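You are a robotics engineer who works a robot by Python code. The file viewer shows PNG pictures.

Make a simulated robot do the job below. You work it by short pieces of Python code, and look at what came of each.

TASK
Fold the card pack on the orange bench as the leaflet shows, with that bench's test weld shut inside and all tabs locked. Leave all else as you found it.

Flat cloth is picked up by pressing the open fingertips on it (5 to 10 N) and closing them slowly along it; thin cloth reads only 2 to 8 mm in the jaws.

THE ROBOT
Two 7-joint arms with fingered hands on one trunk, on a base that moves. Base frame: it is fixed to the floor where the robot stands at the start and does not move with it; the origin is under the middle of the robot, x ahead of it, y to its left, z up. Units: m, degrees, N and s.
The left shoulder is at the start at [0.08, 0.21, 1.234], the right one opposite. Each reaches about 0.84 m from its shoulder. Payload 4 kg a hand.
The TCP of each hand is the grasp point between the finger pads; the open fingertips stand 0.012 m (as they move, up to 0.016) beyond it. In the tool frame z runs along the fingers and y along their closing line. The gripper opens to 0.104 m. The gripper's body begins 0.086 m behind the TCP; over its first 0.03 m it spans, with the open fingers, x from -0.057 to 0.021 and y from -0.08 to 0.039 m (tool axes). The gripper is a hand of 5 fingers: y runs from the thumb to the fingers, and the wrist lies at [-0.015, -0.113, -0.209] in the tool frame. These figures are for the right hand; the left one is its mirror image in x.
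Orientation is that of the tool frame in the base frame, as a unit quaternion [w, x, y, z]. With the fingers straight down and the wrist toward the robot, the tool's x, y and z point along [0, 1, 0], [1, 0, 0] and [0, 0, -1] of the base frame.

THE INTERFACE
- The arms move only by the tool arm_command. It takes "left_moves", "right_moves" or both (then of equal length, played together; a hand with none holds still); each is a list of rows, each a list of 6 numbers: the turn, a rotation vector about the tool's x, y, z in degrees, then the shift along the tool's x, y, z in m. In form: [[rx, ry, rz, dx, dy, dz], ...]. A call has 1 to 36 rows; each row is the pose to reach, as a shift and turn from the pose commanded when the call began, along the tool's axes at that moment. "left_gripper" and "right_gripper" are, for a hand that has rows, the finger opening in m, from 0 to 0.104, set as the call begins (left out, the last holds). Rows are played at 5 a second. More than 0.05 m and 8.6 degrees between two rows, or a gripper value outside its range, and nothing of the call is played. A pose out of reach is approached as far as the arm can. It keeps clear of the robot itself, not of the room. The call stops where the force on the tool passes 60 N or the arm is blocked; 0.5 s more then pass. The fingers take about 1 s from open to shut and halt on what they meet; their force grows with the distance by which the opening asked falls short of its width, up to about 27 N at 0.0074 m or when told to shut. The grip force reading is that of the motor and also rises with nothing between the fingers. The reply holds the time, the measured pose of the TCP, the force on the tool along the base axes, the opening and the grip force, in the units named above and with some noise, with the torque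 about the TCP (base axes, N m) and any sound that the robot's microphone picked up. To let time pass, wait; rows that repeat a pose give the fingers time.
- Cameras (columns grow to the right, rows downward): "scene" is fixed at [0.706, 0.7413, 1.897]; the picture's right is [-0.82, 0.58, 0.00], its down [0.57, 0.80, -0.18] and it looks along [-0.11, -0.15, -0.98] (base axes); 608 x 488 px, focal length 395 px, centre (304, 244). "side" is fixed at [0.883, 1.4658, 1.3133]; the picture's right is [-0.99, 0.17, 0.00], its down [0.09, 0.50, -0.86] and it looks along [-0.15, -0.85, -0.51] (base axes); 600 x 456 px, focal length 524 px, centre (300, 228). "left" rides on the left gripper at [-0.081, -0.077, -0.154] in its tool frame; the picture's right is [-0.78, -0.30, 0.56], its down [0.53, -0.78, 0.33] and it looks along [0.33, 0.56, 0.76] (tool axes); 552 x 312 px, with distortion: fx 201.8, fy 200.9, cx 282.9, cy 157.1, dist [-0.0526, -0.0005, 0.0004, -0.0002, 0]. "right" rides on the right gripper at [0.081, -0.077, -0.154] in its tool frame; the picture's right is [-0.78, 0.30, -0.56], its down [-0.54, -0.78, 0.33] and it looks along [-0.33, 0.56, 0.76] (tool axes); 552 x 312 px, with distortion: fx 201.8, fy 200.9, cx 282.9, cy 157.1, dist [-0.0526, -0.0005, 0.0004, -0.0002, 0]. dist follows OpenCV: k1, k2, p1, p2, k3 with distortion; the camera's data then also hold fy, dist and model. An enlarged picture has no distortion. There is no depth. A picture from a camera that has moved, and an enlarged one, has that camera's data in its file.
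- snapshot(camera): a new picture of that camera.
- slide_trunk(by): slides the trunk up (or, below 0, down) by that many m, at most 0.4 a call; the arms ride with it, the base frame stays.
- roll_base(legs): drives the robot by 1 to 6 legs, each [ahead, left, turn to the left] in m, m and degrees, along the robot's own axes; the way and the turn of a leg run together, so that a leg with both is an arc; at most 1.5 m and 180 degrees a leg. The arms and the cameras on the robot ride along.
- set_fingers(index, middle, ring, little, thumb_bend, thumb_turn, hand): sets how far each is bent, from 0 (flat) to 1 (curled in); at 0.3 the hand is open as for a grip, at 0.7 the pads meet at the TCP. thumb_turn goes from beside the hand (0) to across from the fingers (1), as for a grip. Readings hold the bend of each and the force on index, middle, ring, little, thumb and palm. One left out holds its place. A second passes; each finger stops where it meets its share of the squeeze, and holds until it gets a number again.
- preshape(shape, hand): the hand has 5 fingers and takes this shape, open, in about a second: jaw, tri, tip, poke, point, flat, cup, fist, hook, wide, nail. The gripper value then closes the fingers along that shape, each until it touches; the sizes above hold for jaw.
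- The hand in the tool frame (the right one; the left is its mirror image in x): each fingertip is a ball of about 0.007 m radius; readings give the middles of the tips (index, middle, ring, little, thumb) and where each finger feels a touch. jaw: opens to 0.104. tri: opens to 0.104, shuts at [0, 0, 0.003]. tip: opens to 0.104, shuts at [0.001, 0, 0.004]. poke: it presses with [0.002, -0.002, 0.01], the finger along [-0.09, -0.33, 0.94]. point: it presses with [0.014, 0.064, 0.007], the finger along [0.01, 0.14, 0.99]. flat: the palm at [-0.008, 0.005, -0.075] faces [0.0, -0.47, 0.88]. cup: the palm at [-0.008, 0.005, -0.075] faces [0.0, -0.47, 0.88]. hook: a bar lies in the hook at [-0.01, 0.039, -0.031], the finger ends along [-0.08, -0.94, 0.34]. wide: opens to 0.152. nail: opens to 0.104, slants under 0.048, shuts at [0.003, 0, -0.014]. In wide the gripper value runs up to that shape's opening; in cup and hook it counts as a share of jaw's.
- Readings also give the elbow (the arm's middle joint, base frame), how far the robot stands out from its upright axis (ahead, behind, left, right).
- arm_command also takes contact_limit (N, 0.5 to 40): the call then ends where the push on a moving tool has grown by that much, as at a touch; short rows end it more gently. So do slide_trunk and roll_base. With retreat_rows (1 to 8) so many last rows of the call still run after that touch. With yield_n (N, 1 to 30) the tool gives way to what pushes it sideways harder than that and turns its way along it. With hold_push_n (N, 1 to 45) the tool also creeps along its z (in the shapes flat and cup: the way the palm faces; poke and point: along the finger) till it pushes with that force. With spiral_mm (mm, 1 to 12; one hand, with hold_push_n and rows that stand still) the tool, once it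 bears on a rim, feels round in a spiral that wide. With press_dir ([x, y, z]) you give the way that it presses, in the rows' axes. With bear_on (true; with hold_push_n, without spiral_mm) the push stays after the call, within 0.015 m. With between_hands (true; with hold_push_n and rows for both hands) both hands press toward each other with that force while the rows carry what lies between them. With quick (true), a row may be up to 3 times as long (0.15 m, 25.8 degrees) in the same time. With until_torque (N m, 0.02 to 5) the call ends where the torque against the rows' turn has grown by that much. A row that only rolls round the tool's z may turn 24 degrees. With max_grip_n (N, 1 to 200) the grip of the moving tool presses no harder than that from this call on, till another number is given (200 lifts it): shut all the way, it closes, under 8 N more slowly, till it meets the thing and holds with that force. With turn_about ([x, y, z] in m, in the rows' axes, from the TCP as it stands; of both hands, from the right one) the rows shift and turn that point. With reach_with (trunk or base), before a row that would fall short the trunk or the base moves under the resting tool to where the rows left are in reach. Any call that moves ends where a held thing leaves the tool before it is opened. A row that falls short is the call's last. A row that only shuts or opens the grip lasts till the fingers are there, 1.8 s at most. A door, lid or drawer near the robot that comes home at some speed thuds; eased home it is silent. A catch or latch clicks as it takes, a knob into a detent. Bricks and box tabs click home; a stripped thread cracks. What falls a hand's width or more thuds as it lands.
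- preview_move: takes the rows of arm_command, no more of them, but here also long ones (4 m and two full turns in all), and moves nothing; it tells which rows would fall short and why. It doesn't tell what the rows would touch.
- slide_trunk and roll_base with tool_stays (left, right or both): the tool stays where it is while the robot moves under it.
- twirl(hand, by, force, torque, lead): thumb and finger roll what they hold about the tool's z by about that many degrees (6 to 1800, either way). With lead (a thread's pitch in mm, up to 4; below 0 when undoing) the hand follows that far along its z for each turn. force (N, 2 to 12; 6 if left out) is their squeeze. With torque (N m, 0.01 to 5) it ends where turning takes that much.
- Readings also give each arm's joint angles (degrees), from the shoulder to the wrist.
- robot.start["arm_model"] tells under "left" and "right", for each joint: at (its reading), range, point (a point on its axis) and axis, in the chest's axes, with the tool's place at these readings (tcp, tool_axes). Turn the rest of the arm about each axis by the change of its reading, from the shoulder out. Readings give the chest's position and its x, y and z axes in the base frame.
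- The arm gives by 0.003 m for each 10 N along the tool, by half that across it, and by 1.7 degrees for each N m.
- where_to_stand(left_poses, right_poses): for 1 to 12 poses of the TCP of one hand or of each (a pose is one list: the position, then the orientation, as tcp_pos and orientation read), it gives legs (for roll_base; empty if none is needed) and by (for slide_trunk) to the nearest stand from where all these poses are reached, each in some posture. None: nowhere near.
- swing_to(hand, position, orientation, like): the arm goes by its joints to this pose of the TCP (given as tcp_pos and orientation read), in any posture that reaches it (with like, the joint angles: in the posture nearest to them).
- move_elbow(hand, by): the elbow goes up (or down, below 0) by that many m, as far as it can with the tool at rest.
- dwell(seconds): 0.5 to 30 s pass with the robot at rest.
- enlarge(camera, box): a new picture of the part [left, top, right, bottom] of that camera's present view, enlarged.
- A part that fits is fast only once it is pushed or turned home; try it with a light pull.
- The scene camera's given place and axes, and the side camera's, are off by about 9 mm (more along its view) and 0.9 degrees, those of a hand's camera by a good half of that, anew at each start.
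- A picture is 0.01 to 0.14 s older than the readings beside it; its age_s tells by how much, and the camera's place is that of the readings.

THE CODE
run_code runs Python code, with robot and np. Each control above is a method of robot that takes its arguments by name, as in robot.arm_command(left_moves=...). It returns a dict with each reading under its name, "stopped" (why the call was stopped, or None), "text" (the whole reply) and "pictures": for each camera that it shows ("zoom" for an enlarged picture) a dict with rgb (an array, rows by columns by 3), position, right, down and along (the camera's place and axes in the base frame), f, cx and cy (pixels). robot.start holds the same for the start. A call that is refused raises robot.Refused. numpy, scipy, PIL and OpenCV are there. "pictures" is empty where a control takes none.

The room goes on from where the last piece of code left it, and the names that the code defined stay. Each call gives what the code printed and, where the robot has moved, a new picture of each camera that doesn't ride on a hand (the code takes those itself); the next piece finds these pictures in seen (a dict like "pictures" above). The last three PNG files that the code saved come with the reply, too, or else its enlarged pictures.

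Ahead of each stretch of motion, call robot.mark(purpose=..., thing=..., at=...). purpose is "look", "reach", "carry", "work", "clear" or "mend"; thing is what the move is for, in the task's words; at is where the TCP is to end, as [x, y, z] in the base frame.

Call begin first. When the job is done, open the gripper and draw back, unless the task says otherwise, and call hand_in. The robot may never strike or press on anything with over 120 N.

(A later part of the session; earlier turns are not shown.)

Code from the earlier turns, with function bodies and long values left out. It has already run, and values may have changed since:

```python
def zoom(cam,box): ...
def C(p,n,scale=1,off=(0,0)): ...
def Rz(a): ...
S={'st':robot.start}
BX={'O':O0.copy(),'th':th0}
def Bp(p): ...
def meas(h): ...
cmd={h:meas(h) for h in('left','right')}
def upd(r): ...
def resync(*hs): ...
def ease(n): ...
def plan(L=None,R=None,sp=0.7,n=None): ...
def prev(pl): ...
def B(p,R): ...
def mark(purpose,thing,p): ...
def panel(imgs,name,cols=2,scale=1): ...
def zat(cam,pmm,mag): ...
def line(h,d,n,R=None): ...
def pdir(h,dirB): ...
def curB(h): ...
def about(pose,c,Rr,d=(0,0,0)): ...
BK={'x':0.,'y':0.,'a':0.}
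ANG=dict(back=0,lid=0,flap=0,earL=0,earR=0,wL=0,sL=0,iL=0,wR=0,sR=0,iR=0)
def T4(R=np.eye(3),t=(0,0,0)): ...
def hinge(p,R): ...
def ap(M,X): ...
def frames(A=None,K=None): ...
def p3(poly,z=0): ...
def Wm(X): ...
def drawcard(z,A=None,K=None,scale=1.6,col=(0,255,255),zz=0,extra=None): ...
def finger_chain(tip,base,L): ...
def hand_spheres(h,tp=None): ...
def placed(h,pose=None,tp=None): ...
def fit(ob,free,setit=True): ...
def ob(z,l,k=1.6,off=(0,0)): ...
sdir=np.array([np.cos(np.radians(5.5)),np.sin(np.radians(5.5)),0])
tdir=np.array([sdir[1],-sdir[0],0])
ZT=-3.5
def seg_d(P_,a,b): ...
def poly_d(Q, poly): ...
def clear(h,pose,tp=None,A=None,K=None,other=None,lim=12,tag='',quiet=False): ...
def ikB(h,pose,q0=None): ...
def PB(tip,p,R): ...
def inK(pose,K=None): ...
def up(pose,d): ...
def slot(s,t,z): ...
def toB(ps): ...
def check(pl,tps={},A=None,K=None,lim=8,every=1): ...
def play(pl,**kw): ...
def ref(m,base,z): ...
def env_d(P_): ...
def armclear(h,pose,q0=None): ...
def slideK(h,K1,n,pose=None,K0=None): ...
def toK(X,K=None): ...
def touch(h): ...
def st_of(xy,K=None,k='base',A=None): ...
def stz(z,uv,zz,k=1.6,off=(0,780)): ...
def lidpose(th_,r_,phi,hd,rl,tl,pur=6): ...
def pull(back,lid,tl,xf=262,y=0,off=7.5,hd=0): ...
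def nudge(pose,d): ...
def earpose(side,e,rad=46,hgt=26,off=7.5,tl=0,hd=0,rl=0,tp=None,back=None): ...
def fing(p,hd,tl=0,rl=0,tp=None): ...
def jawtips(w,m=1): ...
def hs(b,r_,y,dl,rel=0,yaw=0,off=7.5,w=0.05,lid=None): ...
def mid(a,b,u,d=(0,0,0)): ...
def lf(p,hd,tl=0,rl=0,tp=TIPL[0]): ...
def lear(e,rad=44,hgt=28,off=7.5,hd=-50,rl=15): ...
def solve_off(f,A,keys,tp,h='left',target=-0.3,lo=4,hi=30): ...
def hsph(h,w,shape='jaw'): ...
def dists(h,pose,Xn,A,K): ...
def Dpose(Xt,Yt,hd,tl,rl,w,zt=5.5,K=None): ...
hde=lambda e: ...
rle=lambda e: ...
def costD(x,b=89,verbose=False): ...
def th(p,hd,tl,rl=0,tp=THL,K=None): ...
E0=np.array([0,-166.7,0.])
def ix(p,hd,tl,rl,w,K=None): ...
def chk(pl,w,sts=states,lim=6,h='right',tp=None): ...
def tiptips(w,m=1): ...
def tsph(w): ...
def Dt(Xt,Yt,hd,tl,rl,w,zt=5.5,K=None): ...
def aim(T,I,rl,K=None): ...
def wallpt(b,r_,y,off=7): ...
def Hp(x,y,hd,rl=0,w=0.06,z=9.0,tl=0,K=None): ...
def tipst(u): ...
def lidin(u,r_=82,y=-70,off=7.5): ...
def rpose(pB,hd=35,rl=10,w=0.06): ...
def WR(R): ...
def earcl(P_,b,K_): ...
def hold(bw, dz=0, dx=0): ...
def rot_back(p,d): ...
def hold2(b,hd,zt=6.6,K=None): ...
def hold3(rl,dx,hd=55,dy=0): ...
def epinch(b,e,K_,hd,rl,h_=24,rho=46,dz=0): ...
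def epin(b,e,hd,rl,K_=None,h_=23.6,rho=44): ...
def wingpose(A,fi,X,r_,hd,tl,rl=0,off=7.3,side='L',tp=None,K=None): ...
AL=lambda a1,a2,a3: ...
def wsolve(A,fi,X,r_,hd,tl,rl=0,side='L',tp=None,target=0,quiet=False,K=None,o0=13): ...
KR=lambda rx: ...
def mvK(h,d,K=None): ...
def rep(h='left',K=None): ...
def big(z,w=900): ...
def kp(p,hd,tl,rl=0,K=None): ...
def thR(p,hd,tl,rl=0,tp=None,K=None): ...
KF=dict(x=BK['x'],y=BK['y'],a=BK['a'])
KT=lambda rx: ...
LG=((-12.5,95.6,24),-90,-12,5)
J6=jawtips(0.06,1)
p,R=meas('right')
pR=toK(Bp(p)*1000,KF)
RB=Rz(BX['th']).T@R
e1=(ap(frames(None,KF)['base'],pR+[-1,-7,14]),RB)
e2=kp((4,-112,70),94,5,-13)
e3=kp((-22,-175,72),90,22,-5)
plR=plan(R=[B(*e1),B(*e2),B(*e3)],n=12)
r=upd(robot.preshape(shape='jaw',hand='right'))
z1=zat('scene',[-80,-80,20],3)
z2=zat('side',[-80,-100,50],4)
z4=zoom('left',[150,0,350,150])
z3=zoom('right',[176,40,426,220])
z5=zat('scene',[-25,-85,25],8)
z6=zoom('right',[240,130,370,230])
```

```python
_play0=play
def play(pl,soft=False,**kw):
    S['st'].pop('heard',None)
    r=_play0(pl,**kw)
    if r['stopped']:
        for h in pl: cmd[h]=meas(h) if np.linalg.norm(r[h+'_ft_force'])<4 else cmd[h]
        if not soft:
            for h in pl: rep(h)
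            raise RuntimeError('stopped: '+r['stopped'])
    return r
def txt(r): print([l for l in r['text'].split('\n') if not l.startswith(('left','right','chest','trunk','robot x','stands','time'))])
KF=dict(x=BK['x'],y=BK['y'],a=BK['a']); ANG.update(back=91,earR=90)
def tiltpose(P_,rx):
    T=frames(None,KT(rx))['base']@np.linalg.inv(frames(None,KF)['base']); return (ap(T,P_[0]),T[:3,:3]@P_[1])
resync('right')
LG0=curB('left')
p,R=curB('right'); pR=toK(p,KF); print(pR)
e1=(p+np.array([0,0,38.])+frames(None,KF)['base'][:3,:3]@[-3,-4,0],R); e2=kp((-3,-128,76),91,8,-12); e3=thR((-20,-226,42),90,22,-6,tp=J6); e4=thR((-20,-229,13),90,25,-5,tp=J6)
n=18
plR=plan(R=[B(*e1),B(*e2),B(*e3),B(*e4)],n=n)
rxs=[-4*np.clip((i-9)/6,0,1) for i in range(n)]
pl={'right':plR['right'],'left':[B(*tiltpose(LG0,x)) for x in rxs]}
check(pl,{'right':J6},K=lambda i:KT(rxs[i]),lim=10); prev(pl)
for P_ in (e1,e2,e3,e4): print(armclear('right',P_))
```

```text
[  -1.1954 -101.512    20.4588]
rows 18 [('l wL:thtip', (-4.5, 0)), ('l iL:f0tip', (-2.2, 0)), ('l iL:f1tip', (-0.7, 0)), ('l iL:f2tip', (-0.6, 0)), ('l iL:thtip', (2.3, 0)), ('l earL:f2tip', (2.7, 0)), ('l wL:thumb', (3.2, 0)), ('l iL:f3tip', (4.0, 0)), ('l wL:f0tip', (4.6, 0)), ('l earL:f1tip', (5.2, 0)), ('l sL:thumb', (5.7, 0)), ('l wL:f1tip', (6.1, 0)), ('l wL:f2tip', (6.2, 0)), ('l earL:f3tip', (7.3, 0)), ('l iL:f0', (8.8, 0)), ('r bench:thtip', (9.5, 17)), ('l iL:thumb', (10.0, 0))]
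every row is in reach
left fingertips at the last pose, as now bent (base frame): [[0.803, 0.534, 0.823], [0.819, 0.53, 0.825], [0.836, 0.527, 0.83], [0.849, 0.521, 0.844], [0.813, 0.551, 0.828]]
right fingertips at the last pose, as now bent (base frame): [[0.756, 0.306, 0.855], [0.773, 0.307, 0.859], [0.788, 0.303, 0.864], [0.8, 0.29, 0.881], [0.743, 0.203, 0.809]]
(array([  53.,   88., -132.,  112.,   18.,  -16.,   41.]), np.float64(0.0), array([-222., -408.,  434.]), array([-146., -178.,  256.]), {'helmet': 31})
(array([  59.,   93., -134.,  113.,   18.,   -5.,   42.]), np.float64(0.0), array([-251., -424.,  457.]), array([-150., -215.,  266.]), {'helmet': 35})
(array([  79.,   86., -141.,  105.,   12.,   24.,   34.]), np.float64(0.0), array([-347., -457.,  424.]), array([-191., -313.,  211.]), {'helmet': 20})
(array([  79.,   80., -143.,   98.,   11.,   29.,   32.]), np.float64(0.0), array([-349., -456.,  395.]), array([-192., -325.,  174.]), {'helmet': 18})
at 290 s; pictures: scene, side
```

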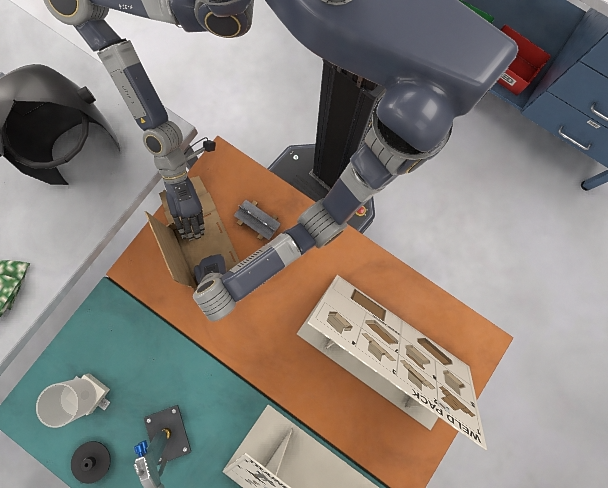

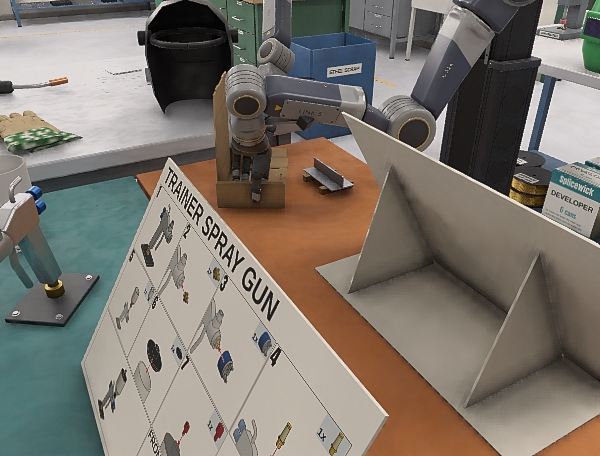

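```python
e2=kp((-4,-128,76),88,8,-13); e3=thR((-18,-226,42),83,22,-8,tp=J6); e4=thR((-18,-229,13),82,25,-7,tp=J6)
plR=plan(R=[B(*e1),B(*e2),B(*e3),B(*e4)],n=n)
pl={'right':plR['right'],'left':[B(*tiltpose(LG0,x)) for x in rxs]}
check({'right':pl['right']},{'right':J6},K=lambda i:KT(rxs[i]),lim=12)
for P_ in (e2,e3,e4): print(armclear('right',P_))
mark('reach','right side wall',B(*e4)[0])
r=play(pl,right_gripper=0.06); rep('right'); rep()
z1=zat('scene',[-80,-80,20],3); z2=zat('side',[-100,-130,20],6); z4=zoom('left',[150,0,350,150]); z4['cam']=C(z4,'l'); z3=zoom('right',[176,40,426,220]); z3['cam']=C(z3,'r')
K_=KT(-4)
panel([drawcard(z1,K=K_),drawcard(z2,K=K_),drawcard(z4,K=K_),drawcard(z3,K=K_)],'v.png')
```

```text
rows 18 [('r bench:thtip', (9.7, 17)), ('r iR:thtip', (11.7, 16)), ('r wR:thtip', (11.8, 0))]
(array([  61.,   90., -132.,  115.,   17.,  -11.,   41.]), np.float64(0.0), array([-261., -431.,  441.]), array([-160., -209.,  265.]), {})
(array([  86.,   82., -139.,  109.,   12.,   15.,   32.]), np.float64(0.0), array([-382., -459.,  401.]), array([-211., -301.,  211.]), {})
(array([  87.,   76., -141.,  102.,   11.,   20.,   29.]), np.float64(0.0), array([-391., -455.,  372.]), array([-216., -311.,  174.]), {})
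t 294.4 stop None sound None | F(blank) [ 0.3 -0.4  1. ] ff [0.0, 0.1, 0.0, 0.0, 0.1, 0.0] bend [0.47, 0.47, 0.47, 0.47, 0.47, 1.0] w 0.0598
  tcp [ -13.3 -195.5   33. ] cmd [ -13.5 -196.4   32. ] tips [[-13.6, -159.4, 43.9], [2.6, -162.8, 46.7], [17.5, -166.3, 52.2], [31.2, -172.4, 65.4], [-17.0, -228.6, 14.0]]
  q [88.2, 75.7, -140.7, 102.8, 9.0, 19.8, 30.1]
t 294.4 stop None sound None | F(blank) [ 0.4 -0.6 -0.8] ff [11.1, 4.1, 2.2, 0.0, 17.4, 0.0] bend [0.67, 0.68, 0.68, 0.7, 0.69, 1.0] w 0.0066
  tcp [-12.9  98.   24.6] cmd [-12.7  97.6  24.3] tips [[-20.7, 88.5, 19.0], [-3.3, 86.5, 21.4], [13.8, 84.9, 25.9], [27.7, 82.9, 39.4], [-11.9, 106.9, 24.0]]
  q [-11.3, 35.7, 3.5, 64.8, 27.9, -105.2, -106.5]
at 294 s; pictures: scene, side, v.png
```

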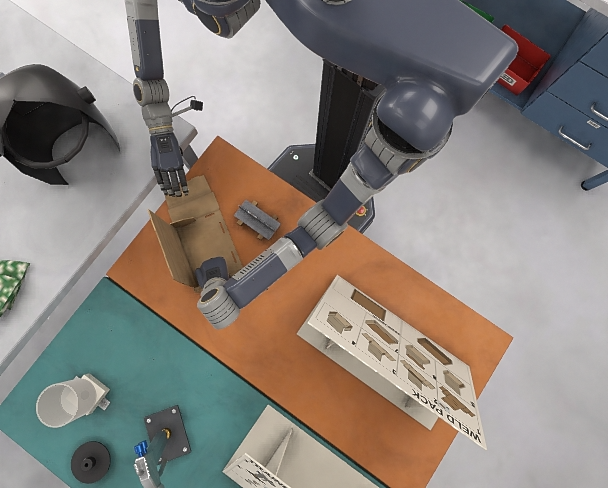

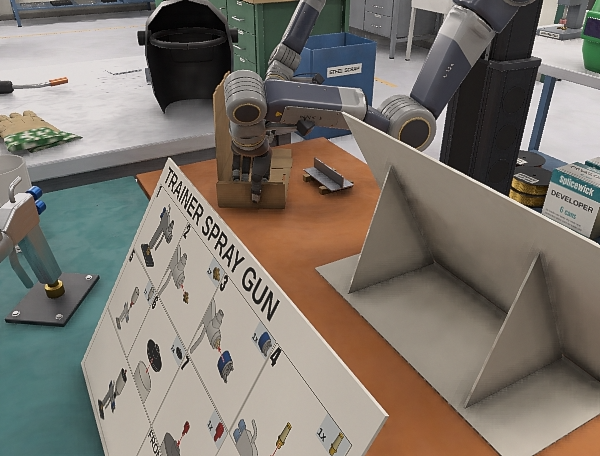

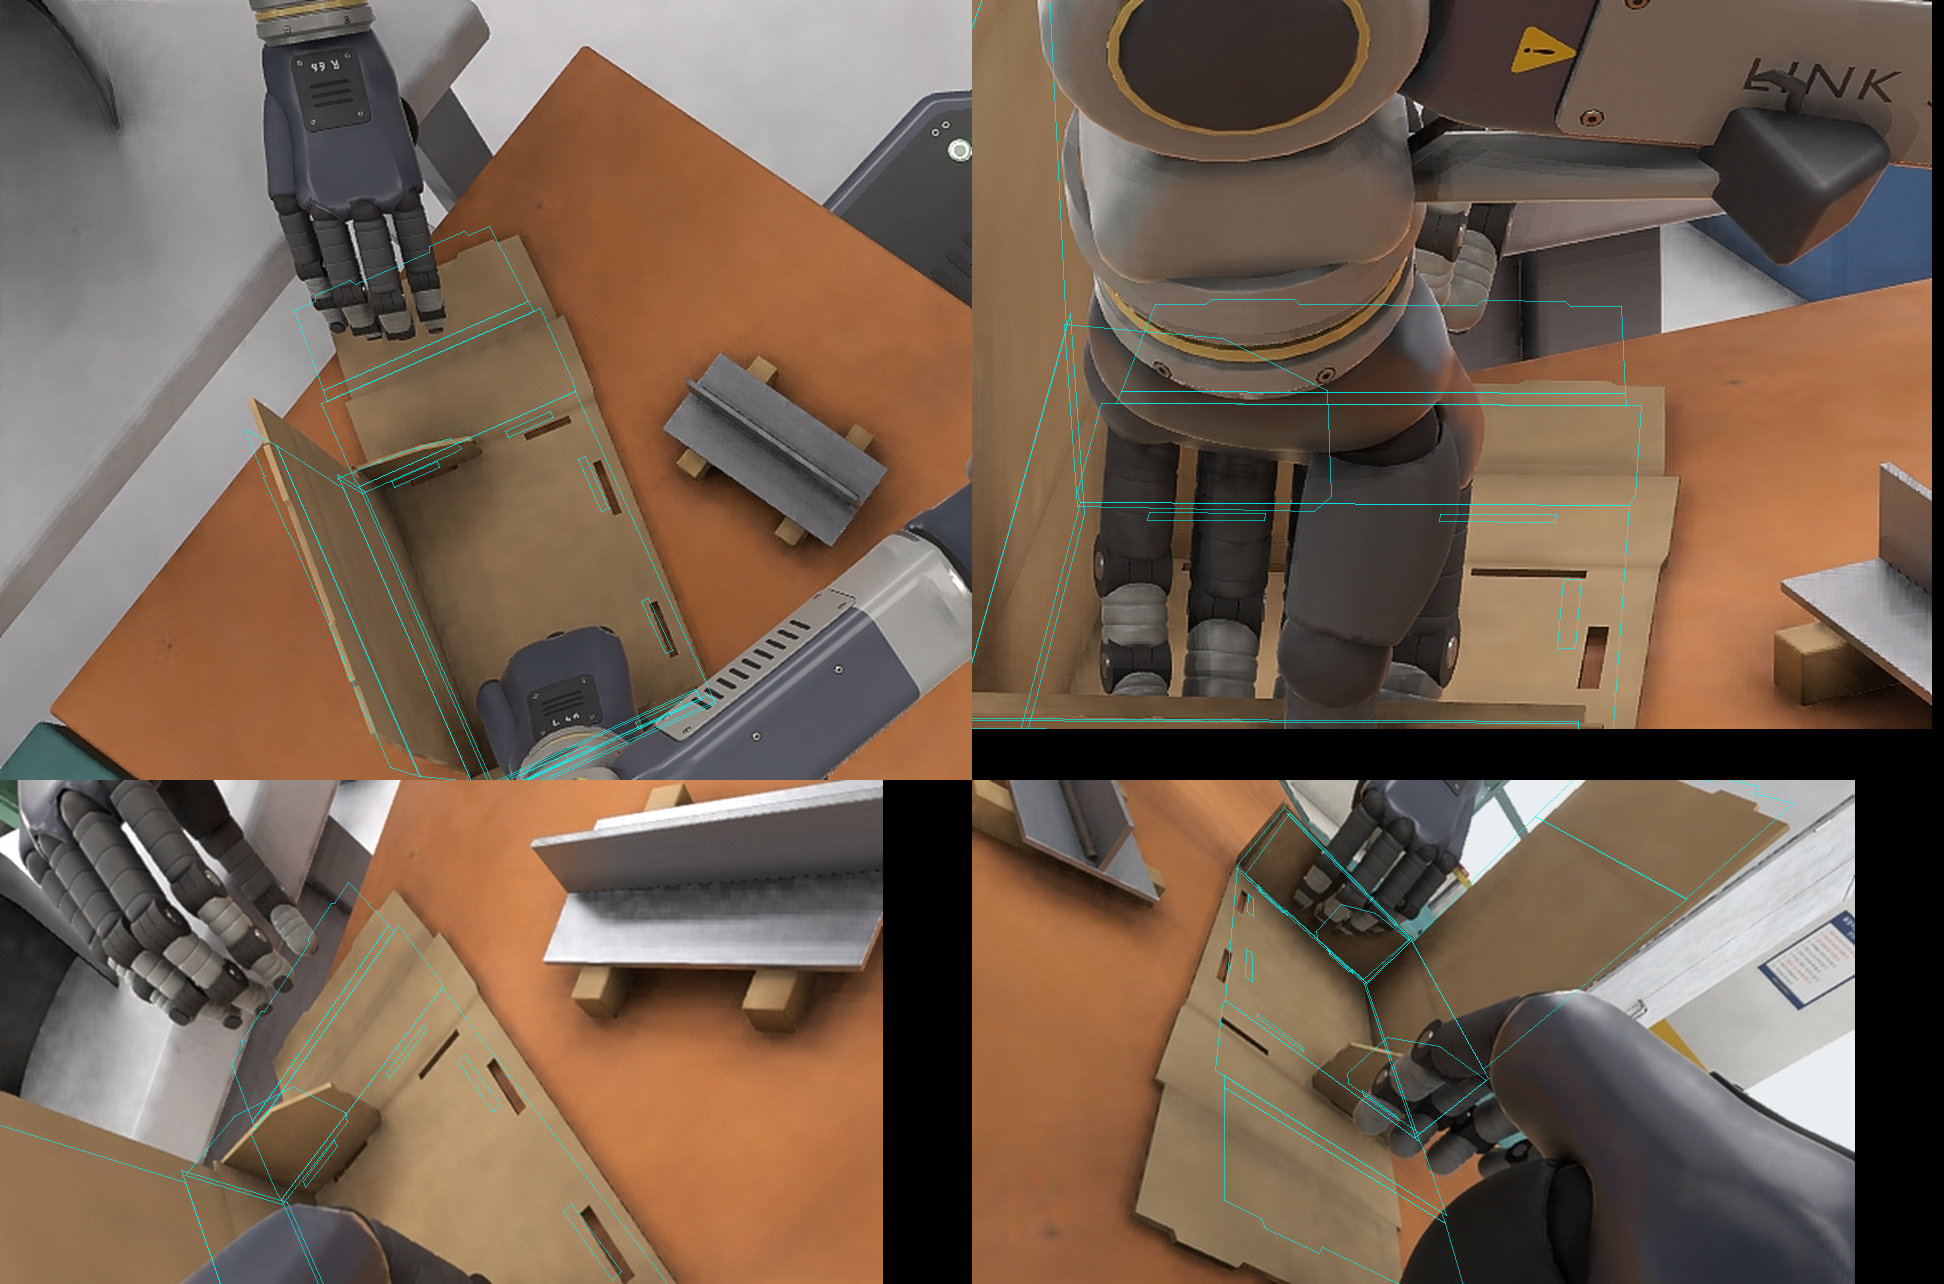

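```python
fit(ob(z1,[((548,428),'base',(-35,-92)),((608,487),'base',(-54.4,-45)),((663,628),'base',(-54.4,45)),((520,235),'iR',(-60.6,-209)),((250,399),'flap',(291,-84.2,-2.7))])+ob(z2,[((1528,573),'base',(-35,-92)),((1594,657),'base',(-54.4,-45)),((1665,388),'iR',(-60.6,-209))],off=(972,0))+ob(z4,[((439,1055),'base',(-35,-92)),((506,1086),'base',(-54.4,-45)),((396,891),'iR',(-60.6,-209))],off=(0,780)),['x','y','a','back'])
KF=dict(x=BK['x'],y=BK['y'],a=BK['a'])
M=frames(None,KF)['base']
for X in (-18,0,10,20,46,60.6): 
    P_=ap(M,(X,-209,0)); print(X,'t',round(float((P_-E0)@tdir),1))
rep(); rep('right')
# check of bench edge & slab in pictures
ed=[(*(E0+s*sdir+[0,0,ZT]),1) for s in range(-240,0,20)]+[(*(E0+s*sdir+43.5*tdir+[0,0,47]),1) for s in range(-240,0,20)]+[(*(E0+s*sdir+43.5*tdir+[0,0,6]),1) for s in range(-240,0,20)]
panel([drawcard(z1,extra=ed),drawcard(z2,extra=ed),drawcard(z4,extra=ed),drawcard(z3,extra=ed)],'v.png')
```

```text
{'x': np.float64(-15.8), 'y': np.float64(21.3), 'a': np.float64(-26.2), 'back': np.float64(91.0)} res [-0.4 -0.5 -0.3  0.1  0.5  0.6 -1.  -0.2 -0.1 -0.3  0.8 -0.7  0.2  0.2  0.9 -0.4 -0.2  0.9 -0.1  0.5 -0.1  1.6]
-18 t -20.3
0 t -10.9
10 t -5.6
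20 t -0.4
46 t 13.3
60.6 t 21.0
t 294.4 stop None sound None | F(blank) [ 0.4 -0.6 -0.8] ff [11.1, 4.1, 2.2, 0.0, 17.4, 0.0] bend [0.67, 0.68, 0.68, 0.7, 0.69, 1.0] w 0.0066
  tcp [-12.3  96.8  24.6] cmd [-12.1  96.4  24.3] tips [[-19.8, 87.1, 19.0], [-2.3, 85.7, 21.4], [14.8, 84.7, 25.9], [28.8, 83.3, 39.4], [-11.7, 105.8, 24.0]]
  q [-11.3, 35.7, 3.5, 64.8, 27.9, -105.2, -106.5]
t 294.4 stop None sound None | F(blank) [ 0.3 -0.3  1. ] ff [0.0, 0.1, 0.0, 0.0, 0.1, 0.0] bend [0.47, 0.47, 0.47, 0.47, 0.47, 1.0] w 0.0598
  tcp [  -2.1 -196.5   33. ] cmd [  -2.3 -197.4   32. ] tips [[-3.7, -160.4, 43.9], [12.6, -163.3, 46.7], [27.6, -166.2, 52.2], [41.5, -171.8, 65.4], [-4.6, -229.7, 14.0]]
  q [88.2, 75.7, -140.7, 102.8, 9.0, 19.8, 30.1]
at 294 s; pictures: v.png
```

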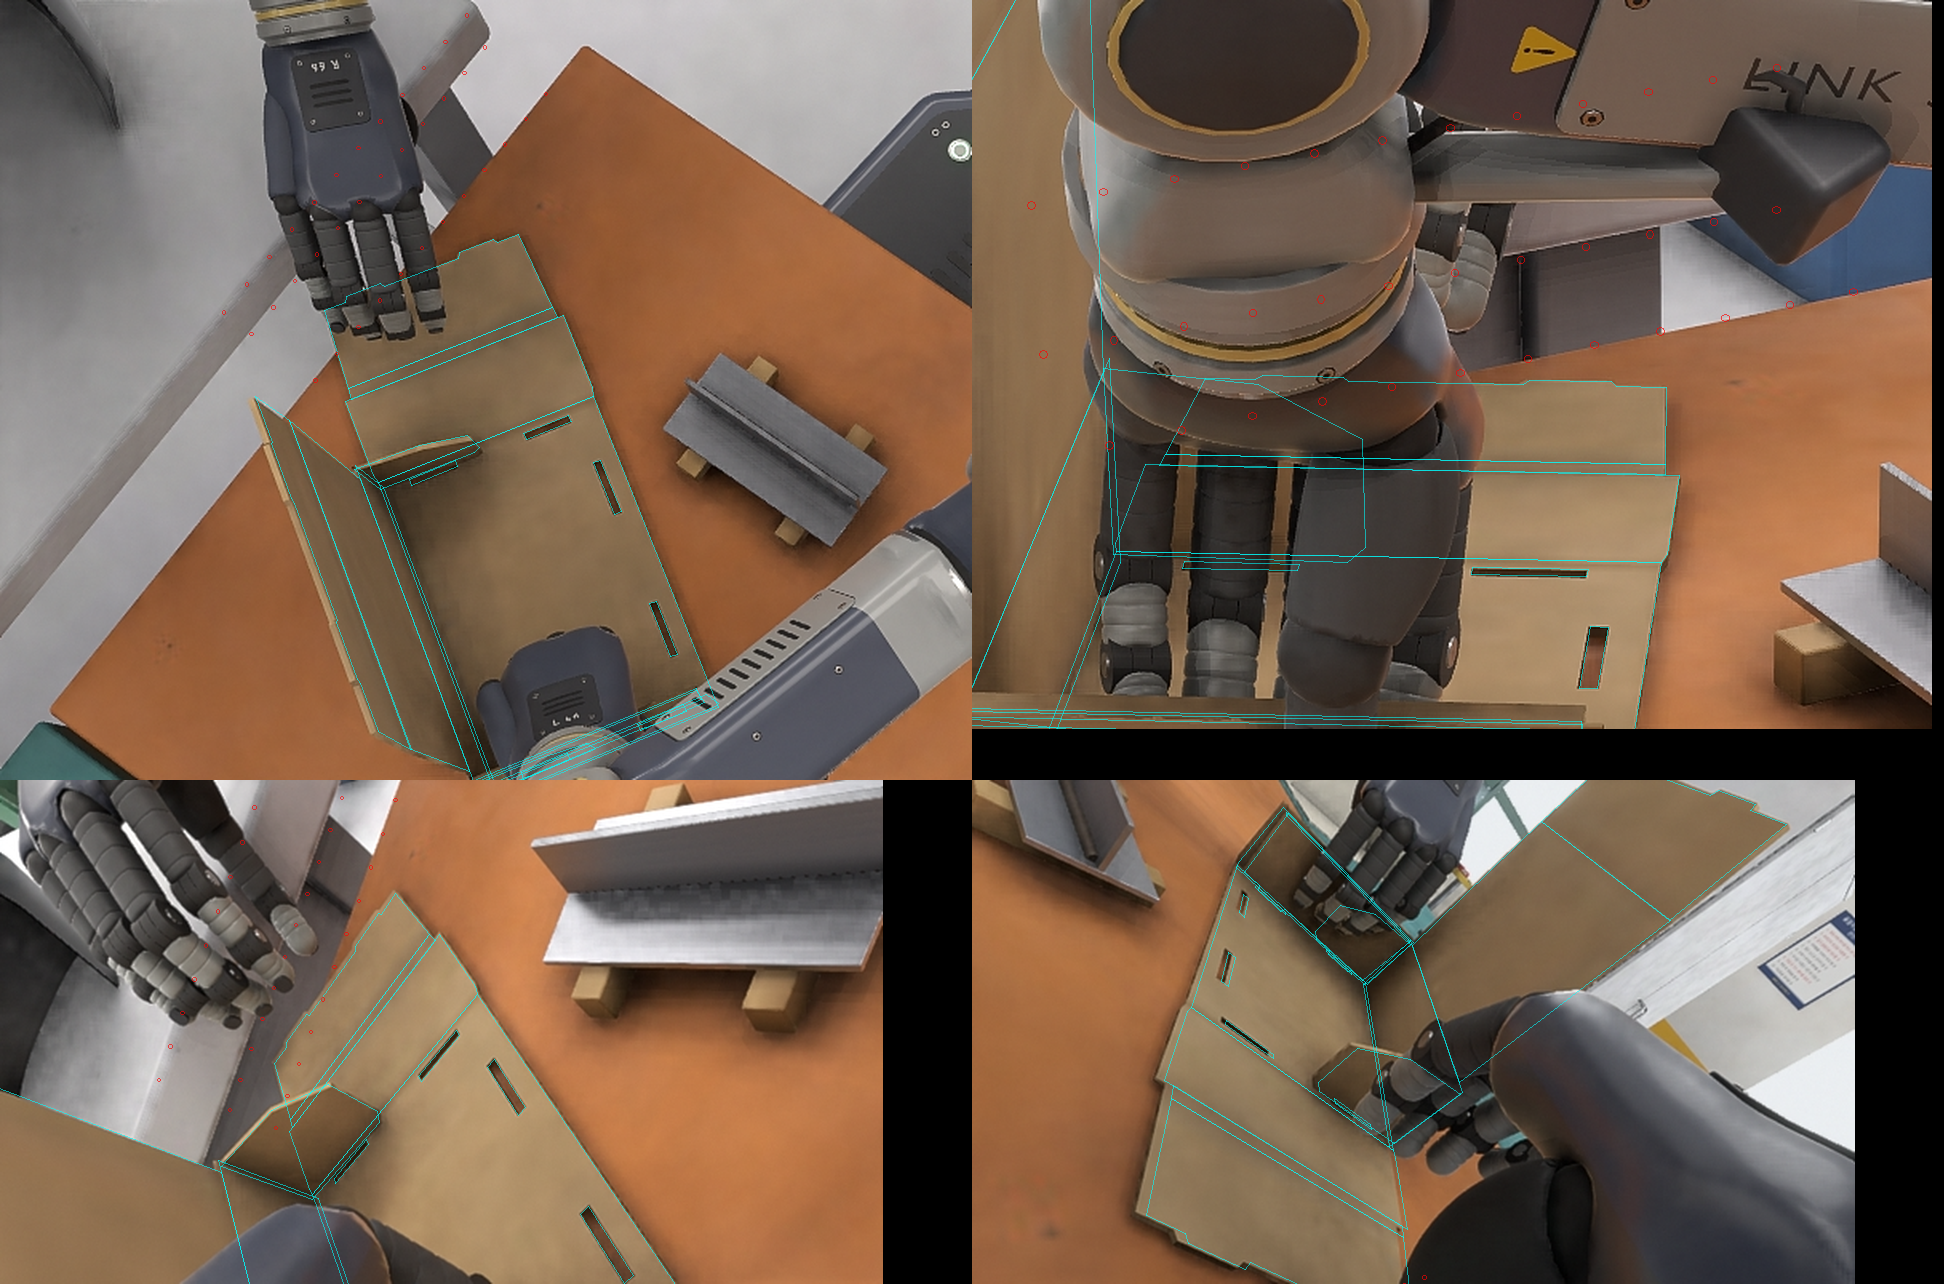

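```python
d=frames(None,KF)['base'][:3,:3]@np.array([0,-17.,0]); K2=dict(x=KF['x']+d[0],y=KF['y']+d[1],a=KF['a'])
AR=lambda a1,a2=0,a3=0:dict(wR=a1,sR=a2,iR=a3)
I0=dict(x=0,y=0,a=0)
def edgeball(a,X,itf=2):
    M=frames(AR(a),I0)['iR']; E=ap(M,(X,-209+itf,-2.7)); return E-np.array([0,2.3,8.0])
g0=thR((6,-222,8),80,22,-8,tp=J6,K=K2); g1=thR((9,-220,-9),80,21,-8,tp=J6,K=K2)
lift=[(0,80,21,-8),(10,80,21,-8),(22,81,21,-9),(35,82,21,-10)]
GP=[thR(edgeball(a,9),hd,tl,rl,tp=J6,K=K2) for a,hd,tl,rl in lift]; GA=[AR(a) for a,*_ in lift]
for P_,A in zip([g0,g1]+GP,[AR(0)]*2+GA):
    a=armclear('right',P_); print(toK(P_[0]+P_[1]@J6[4]*1000,K2).round(1),a[0],a[4],clear('right',P_,J6,A=A,K=K2,lim=14,quiet=True))
for a,r_,hd,tl,rl in (((50,0,0),44.5,85,20,-12),((65,0,0),43,88,19,-14),((80,0,0),41.5,91,17,-16),((90,5,2),40,93,15,-17)):
    P_=wsolve(AR(*a),4,8,r_,hd,tl,rl,side='R',tp=J6,K=K2,o0=18); GP.append(P_); GA.append(AR(*a)); q=armclear('right',P_); print('    ',q[0],q[2],q[3],q[4])
```

```text
[   6. -222.    8.] [  89.   75. -140.  103.   10.   15.   30.] {} {'bench:thtip': 13.9, 'slab:thtip': 12.8, 'slab:thumb': 5.5, 'iR:thtip': 8.0}
[   9. -220.   -9.] [  87.   72. -140.  100.    9.   14.   30.] {} {'bench:thtip': 10.4, 'bench:f0tip': 13.0, 'slab:thumb': 4.2, 'wR:f1tip': 11.7, 'wR:f0tip': 9.5, 'sR:f1tip': 11.6, 'sR:f0tip': 9.6, 'iR:thtip': 5.4, 'iR:f1tip': 12.4, 'iR:f0tip': 11.8}
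[   9.  -209.3  -10.7] [  86.   71. -139.  100.    9.   12.   30.] {} {'bench:thtip': 1.3, 'bench:thumb': 10.5, 'bench:f1tip': 13.4, 'bench:f0tip': 11.3, 'slab:thumb': 11.4, 'wR:f1tip': 9.9, 'wR:f0tip': 7.8, 'sR:f1tip': 12.3, 'sR:f0tip': 12.6, 'iR:thtip': 0.1, 'iR:thumb': 7.0}
[   9.  -207.9    8.1] [  86.   74. -138.  103.   10.   11.   31.] {} {'bench:thtip': 6.4, 'iR:thtip': 0.1, 'iR:thumb': 7.4}
[   9.  -201.9   29.9] [  85.   77. -137.  107.   11.    9.   32.] {} {'iR:thtip': 0.3, 'iR:thumb': 7.9}
[   9.  -190.5   51.5] [  84.   79. -135.  111.   12.    6.   33.] {} {'iR:thtip': 0.6, 'iR:thumb': 7.9}
[50, 0, 0] off 7.25 touch thtip X 8 r 44 {} [8.0, -190.0, 73.0]
     [  80.   82. -132.  114.   13.    2.   34.] [-358. -456.  401.] [-192. -260.  245.] {}
[65, 0, 0] off 7.25 touch thtip X 8 r 43 {} [8.0, -167.0, 88.0]
     [  75.   83. -129.  116.   14.   -2.   35.] [-333. -452.  408.] [-181. -238.  262.] {}
[80, 0, 0] off 7.25 touch thtip X 8 r 42 {} [8.0, -142.0, 97.0]
     [  69.   84. -127.  117.   16.   -8.   35.] [-299. -444.  413.] [-168. -212.  274.] {}
[90, 5, 2] off 7.25 touch thtip X 8 r 40 {} [8.0, -119.0, 99.0]
     [  62.   85. -125.  116.   17.  -12.   36.] [-266. -431.  416.] [-155. -187.  280.] {}
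at 294 s; pictures: none, as the robot has not moved
```

```python
g0=thR((8,-219.5,9),80,17,-8,tp=J6,K=K2)
print(clear('right',g0,J6,K=K2,lim=14,quiet=True))
LG1=kp((-12.1,95.6,23.5),-92,-14,5,K=K2)
pl=plan(L=[B(*LG1)],R=[B(*g0)],n=6)
mark('reach','right side wall',B(*g0)[0])
r=play(pl); KF=K2; BK.update(K2); rep('right'); rep()
z1=zat('scene',[-80,-80,20],3); z2=zat('side',[-100,-130,20],6); z4=zoom('left',[150,0,350,150]); z4['cam']=C(z4,'l'); z3=zoom('right',[176,100,426,280]); z3['cam']=C(z3,'r')
X_,_=placed('right')
panel([drawcard(z1),drawcard(z2),drawcard(z4,extra=X_[-8:]),drawcard(z3,extra=X_[-3:])],'v.png')
```

```text
{'bench:thtip': 13.6, 'slab:thumb': 8.5, 'iR:thtip': 6.5}
t 296.2 stop None sound None | F(blank) [-0.2 -0.4  0.3] ff [0.0, 0.0, 0.1, 0.0, 0.0, 0.0] bend [0.47, 0.47, 0.47, 0.47, 0.47, 1.0] w 0.0598
  tcp [  14.4 -185.1   23.9] cmd [  13.9 -184.8   23.2] tips [[15.6, -147.8, 29.7], [31.6, -151.5, 32.8], [46.5, -154.7, 38.7], [60.1, -159.5, 52.4], [9.3, -220.3, 9.6]]
  q [84.1, 77.6, -139.2, 105.3, 11.1, 7.8, 32.9]
t 296.2 stop None sound None | F(blank) [ 0.3 -0.1  0. ] ff [11.8, 4.6, 2.3, 0.0, 18.6, 0.1] bend [0.67, 0.68, 0.69, 0.7, 0.69, 1.0] w 0.0065
  tcp [-12.4  95.8  22.8] cmd [-12.1  95.6  23.5] tips [[-19.7, 86.5, 16.2], [-2.2, 85.2, 18.5], [15.0, 85.2, 22.4], [29.0, 81.6, 36.1], [-11.9, 104.8, 23.1]]
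  q [-14.8, 33.7, 0.9, 69.0, 24.0, -103.4, -100.8]
at 296 s; pictures: scene, side, v.png
```

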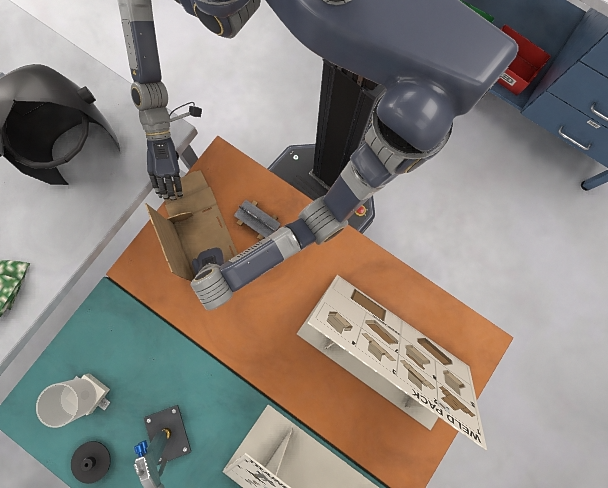

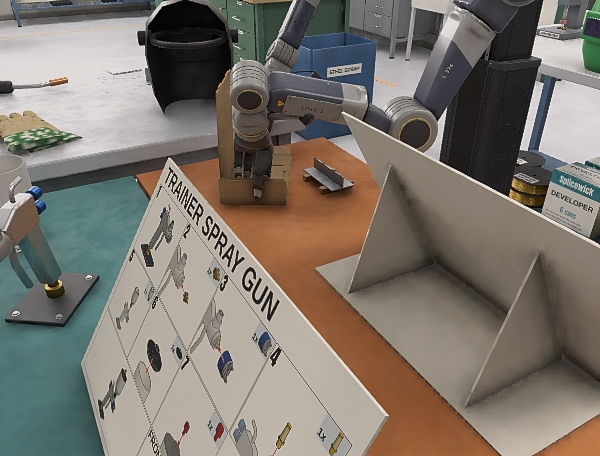

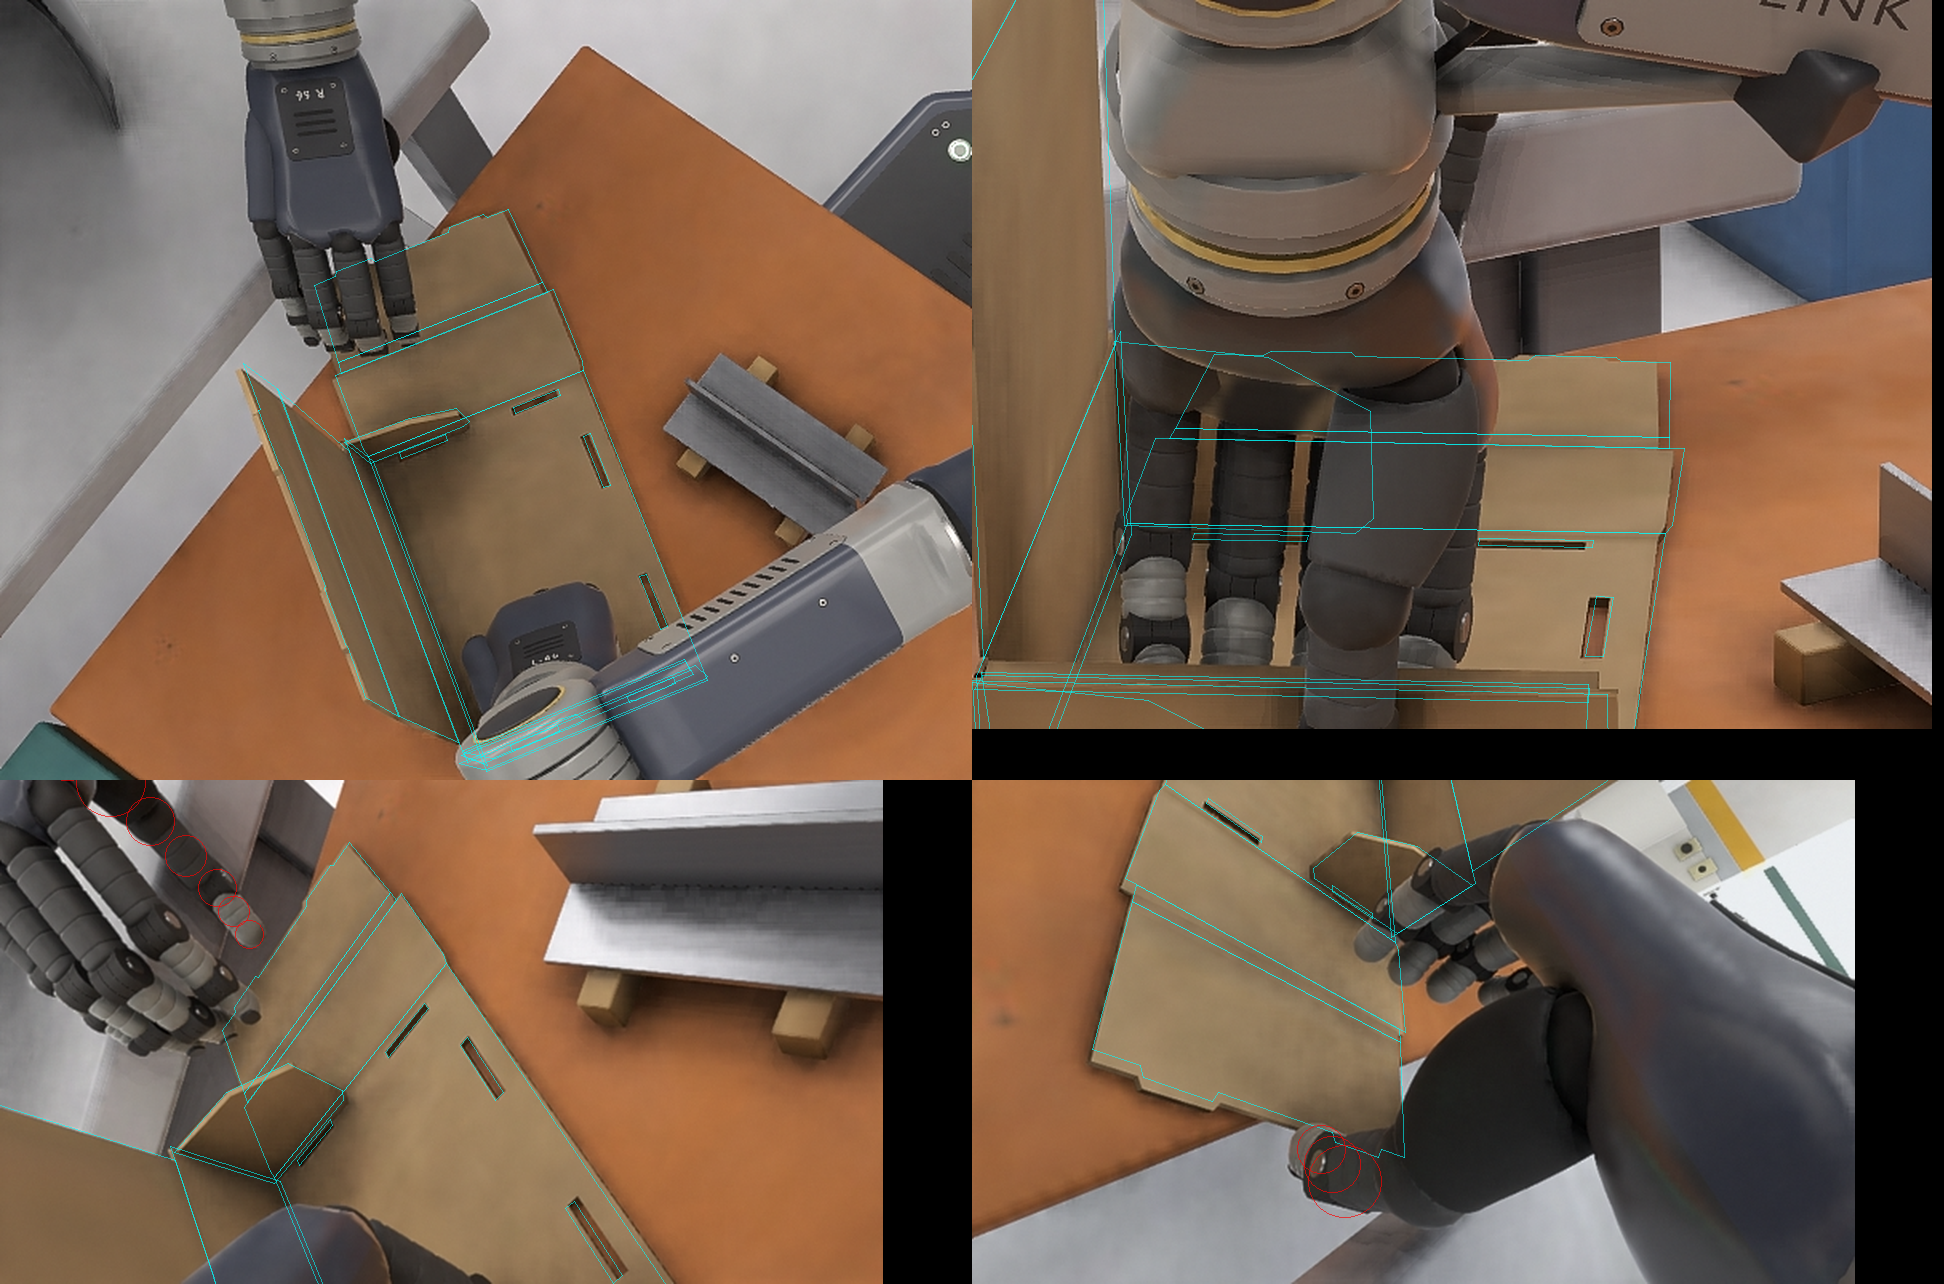

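```python
g1=thR((10,-219.5,-7),80,18,-8,tp=J6); g2=thR((10,-213.5,-11),80,21,-8,tp=J6); g3=thR((10,-209.8,-6),80,21,-8,tp=J6)
for g in (g1,g2,g3): print(clear('right',g,J6,lim=8,quiet=True))
mark('work','right side wall',B(*GP[3])[0])
pl1=plan(R=[B(*g1),B(*g2),B(*g3)],n=7)
sv=cmd['right']; cmd['right']=pl1['right'][-1]; pl2=plan(R=[B(*g) for g in GP[1:4]],n=9); cmd['right']=sv
r=play({'right':pl1['right'][:-1]+pl2['right']}); rep('right'); touch('right'); rep()
z1=zat('scene',[-80,-80,20],3); z2=zat('side',[-100,-130,20],6); z4=zoom('left',[150,0,350,150]); z4['cam']=C(z4,'l'); z3=zoom('right',[176,100,426,280]); z3['cam']=C(z3,'r')
A_=AR(35)
panel([drawcard(z1,A=A_),drawcard(z2,A=A_),drawcard(z4,A=A_),drawcard(z3,A=A_)],'v.png')
```

```text
{'slab:thumb': 6.7, 'wR:f0tip': 7.7, 'iR:thtip': 4.0}
{'bench:thtip': 5.4, 'slab:thumb': 7.5, 'wR:f0tip': 7.5, 'iR:thtip': 2.1}
{'bench:thtip': 2.2, 'iR:thtip': -3.9}
t 299.7 stop None sound None | F(blank) [ 0.6 -1.8  0. ] ff [0.0, 0.1, 0.0, 0.0, 1.7, 0.0] bend [0.47, 0.47, 0.47, 0.47, 0.45, 1.0] w 0.061
  tcp [  13.5 -155.9   68.2] cmd [  13.5 -156.7   68.1] tips [[13.6, -119.1, 76.5], [29.6, -122.7, 80.1], [44.3, -126.0, 86.4], [57.3, -131.5, 100.3], [10.1, -189.3, 51.2]]
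  q [84.9, 79.0, -134.8, 111.3, 11.6, 5.8, 32.8]
   right_torque: [0.03, 0.02, -0.01]
   right_fingertips: [[0.0059, 0.037, 0.0043], [-0.0108, 0.0371, 0.0034], [-0.0267, 0.0382, -0.0002], [-0.0427, 0.0399, -0.0119], [-0.0007, -0.0374, 0.004]]
   right_touch: [-, -, -, -, [0.0009, -0.033, -0.0081]]
t 299.7 stop None sound None | F(blank) [0.4 2.5 0.1] ff [10.3, 3.8, 3.2, 0.1, 19.0, 0.0] bend [0.68, 0.69, 0.69, 0.7, 0.69, 1.0] w 0.008
  tcp [-12.3  96.2  22.8] cmd [-12.1  95.6  23.5] tips [[-18.0, 86.2, 16.2], [-1.6, 86.3, 18.6], [15.7, 87.1, 23.1], [29.1, 82.0, 36.1], [-11.4, 106.0, 22.2]]
  q [-14.8, 33.7, 0.9, 69.0, 24.0, -103.4, -100.9]
at 300 s; pictures: scene, side, v.png
```

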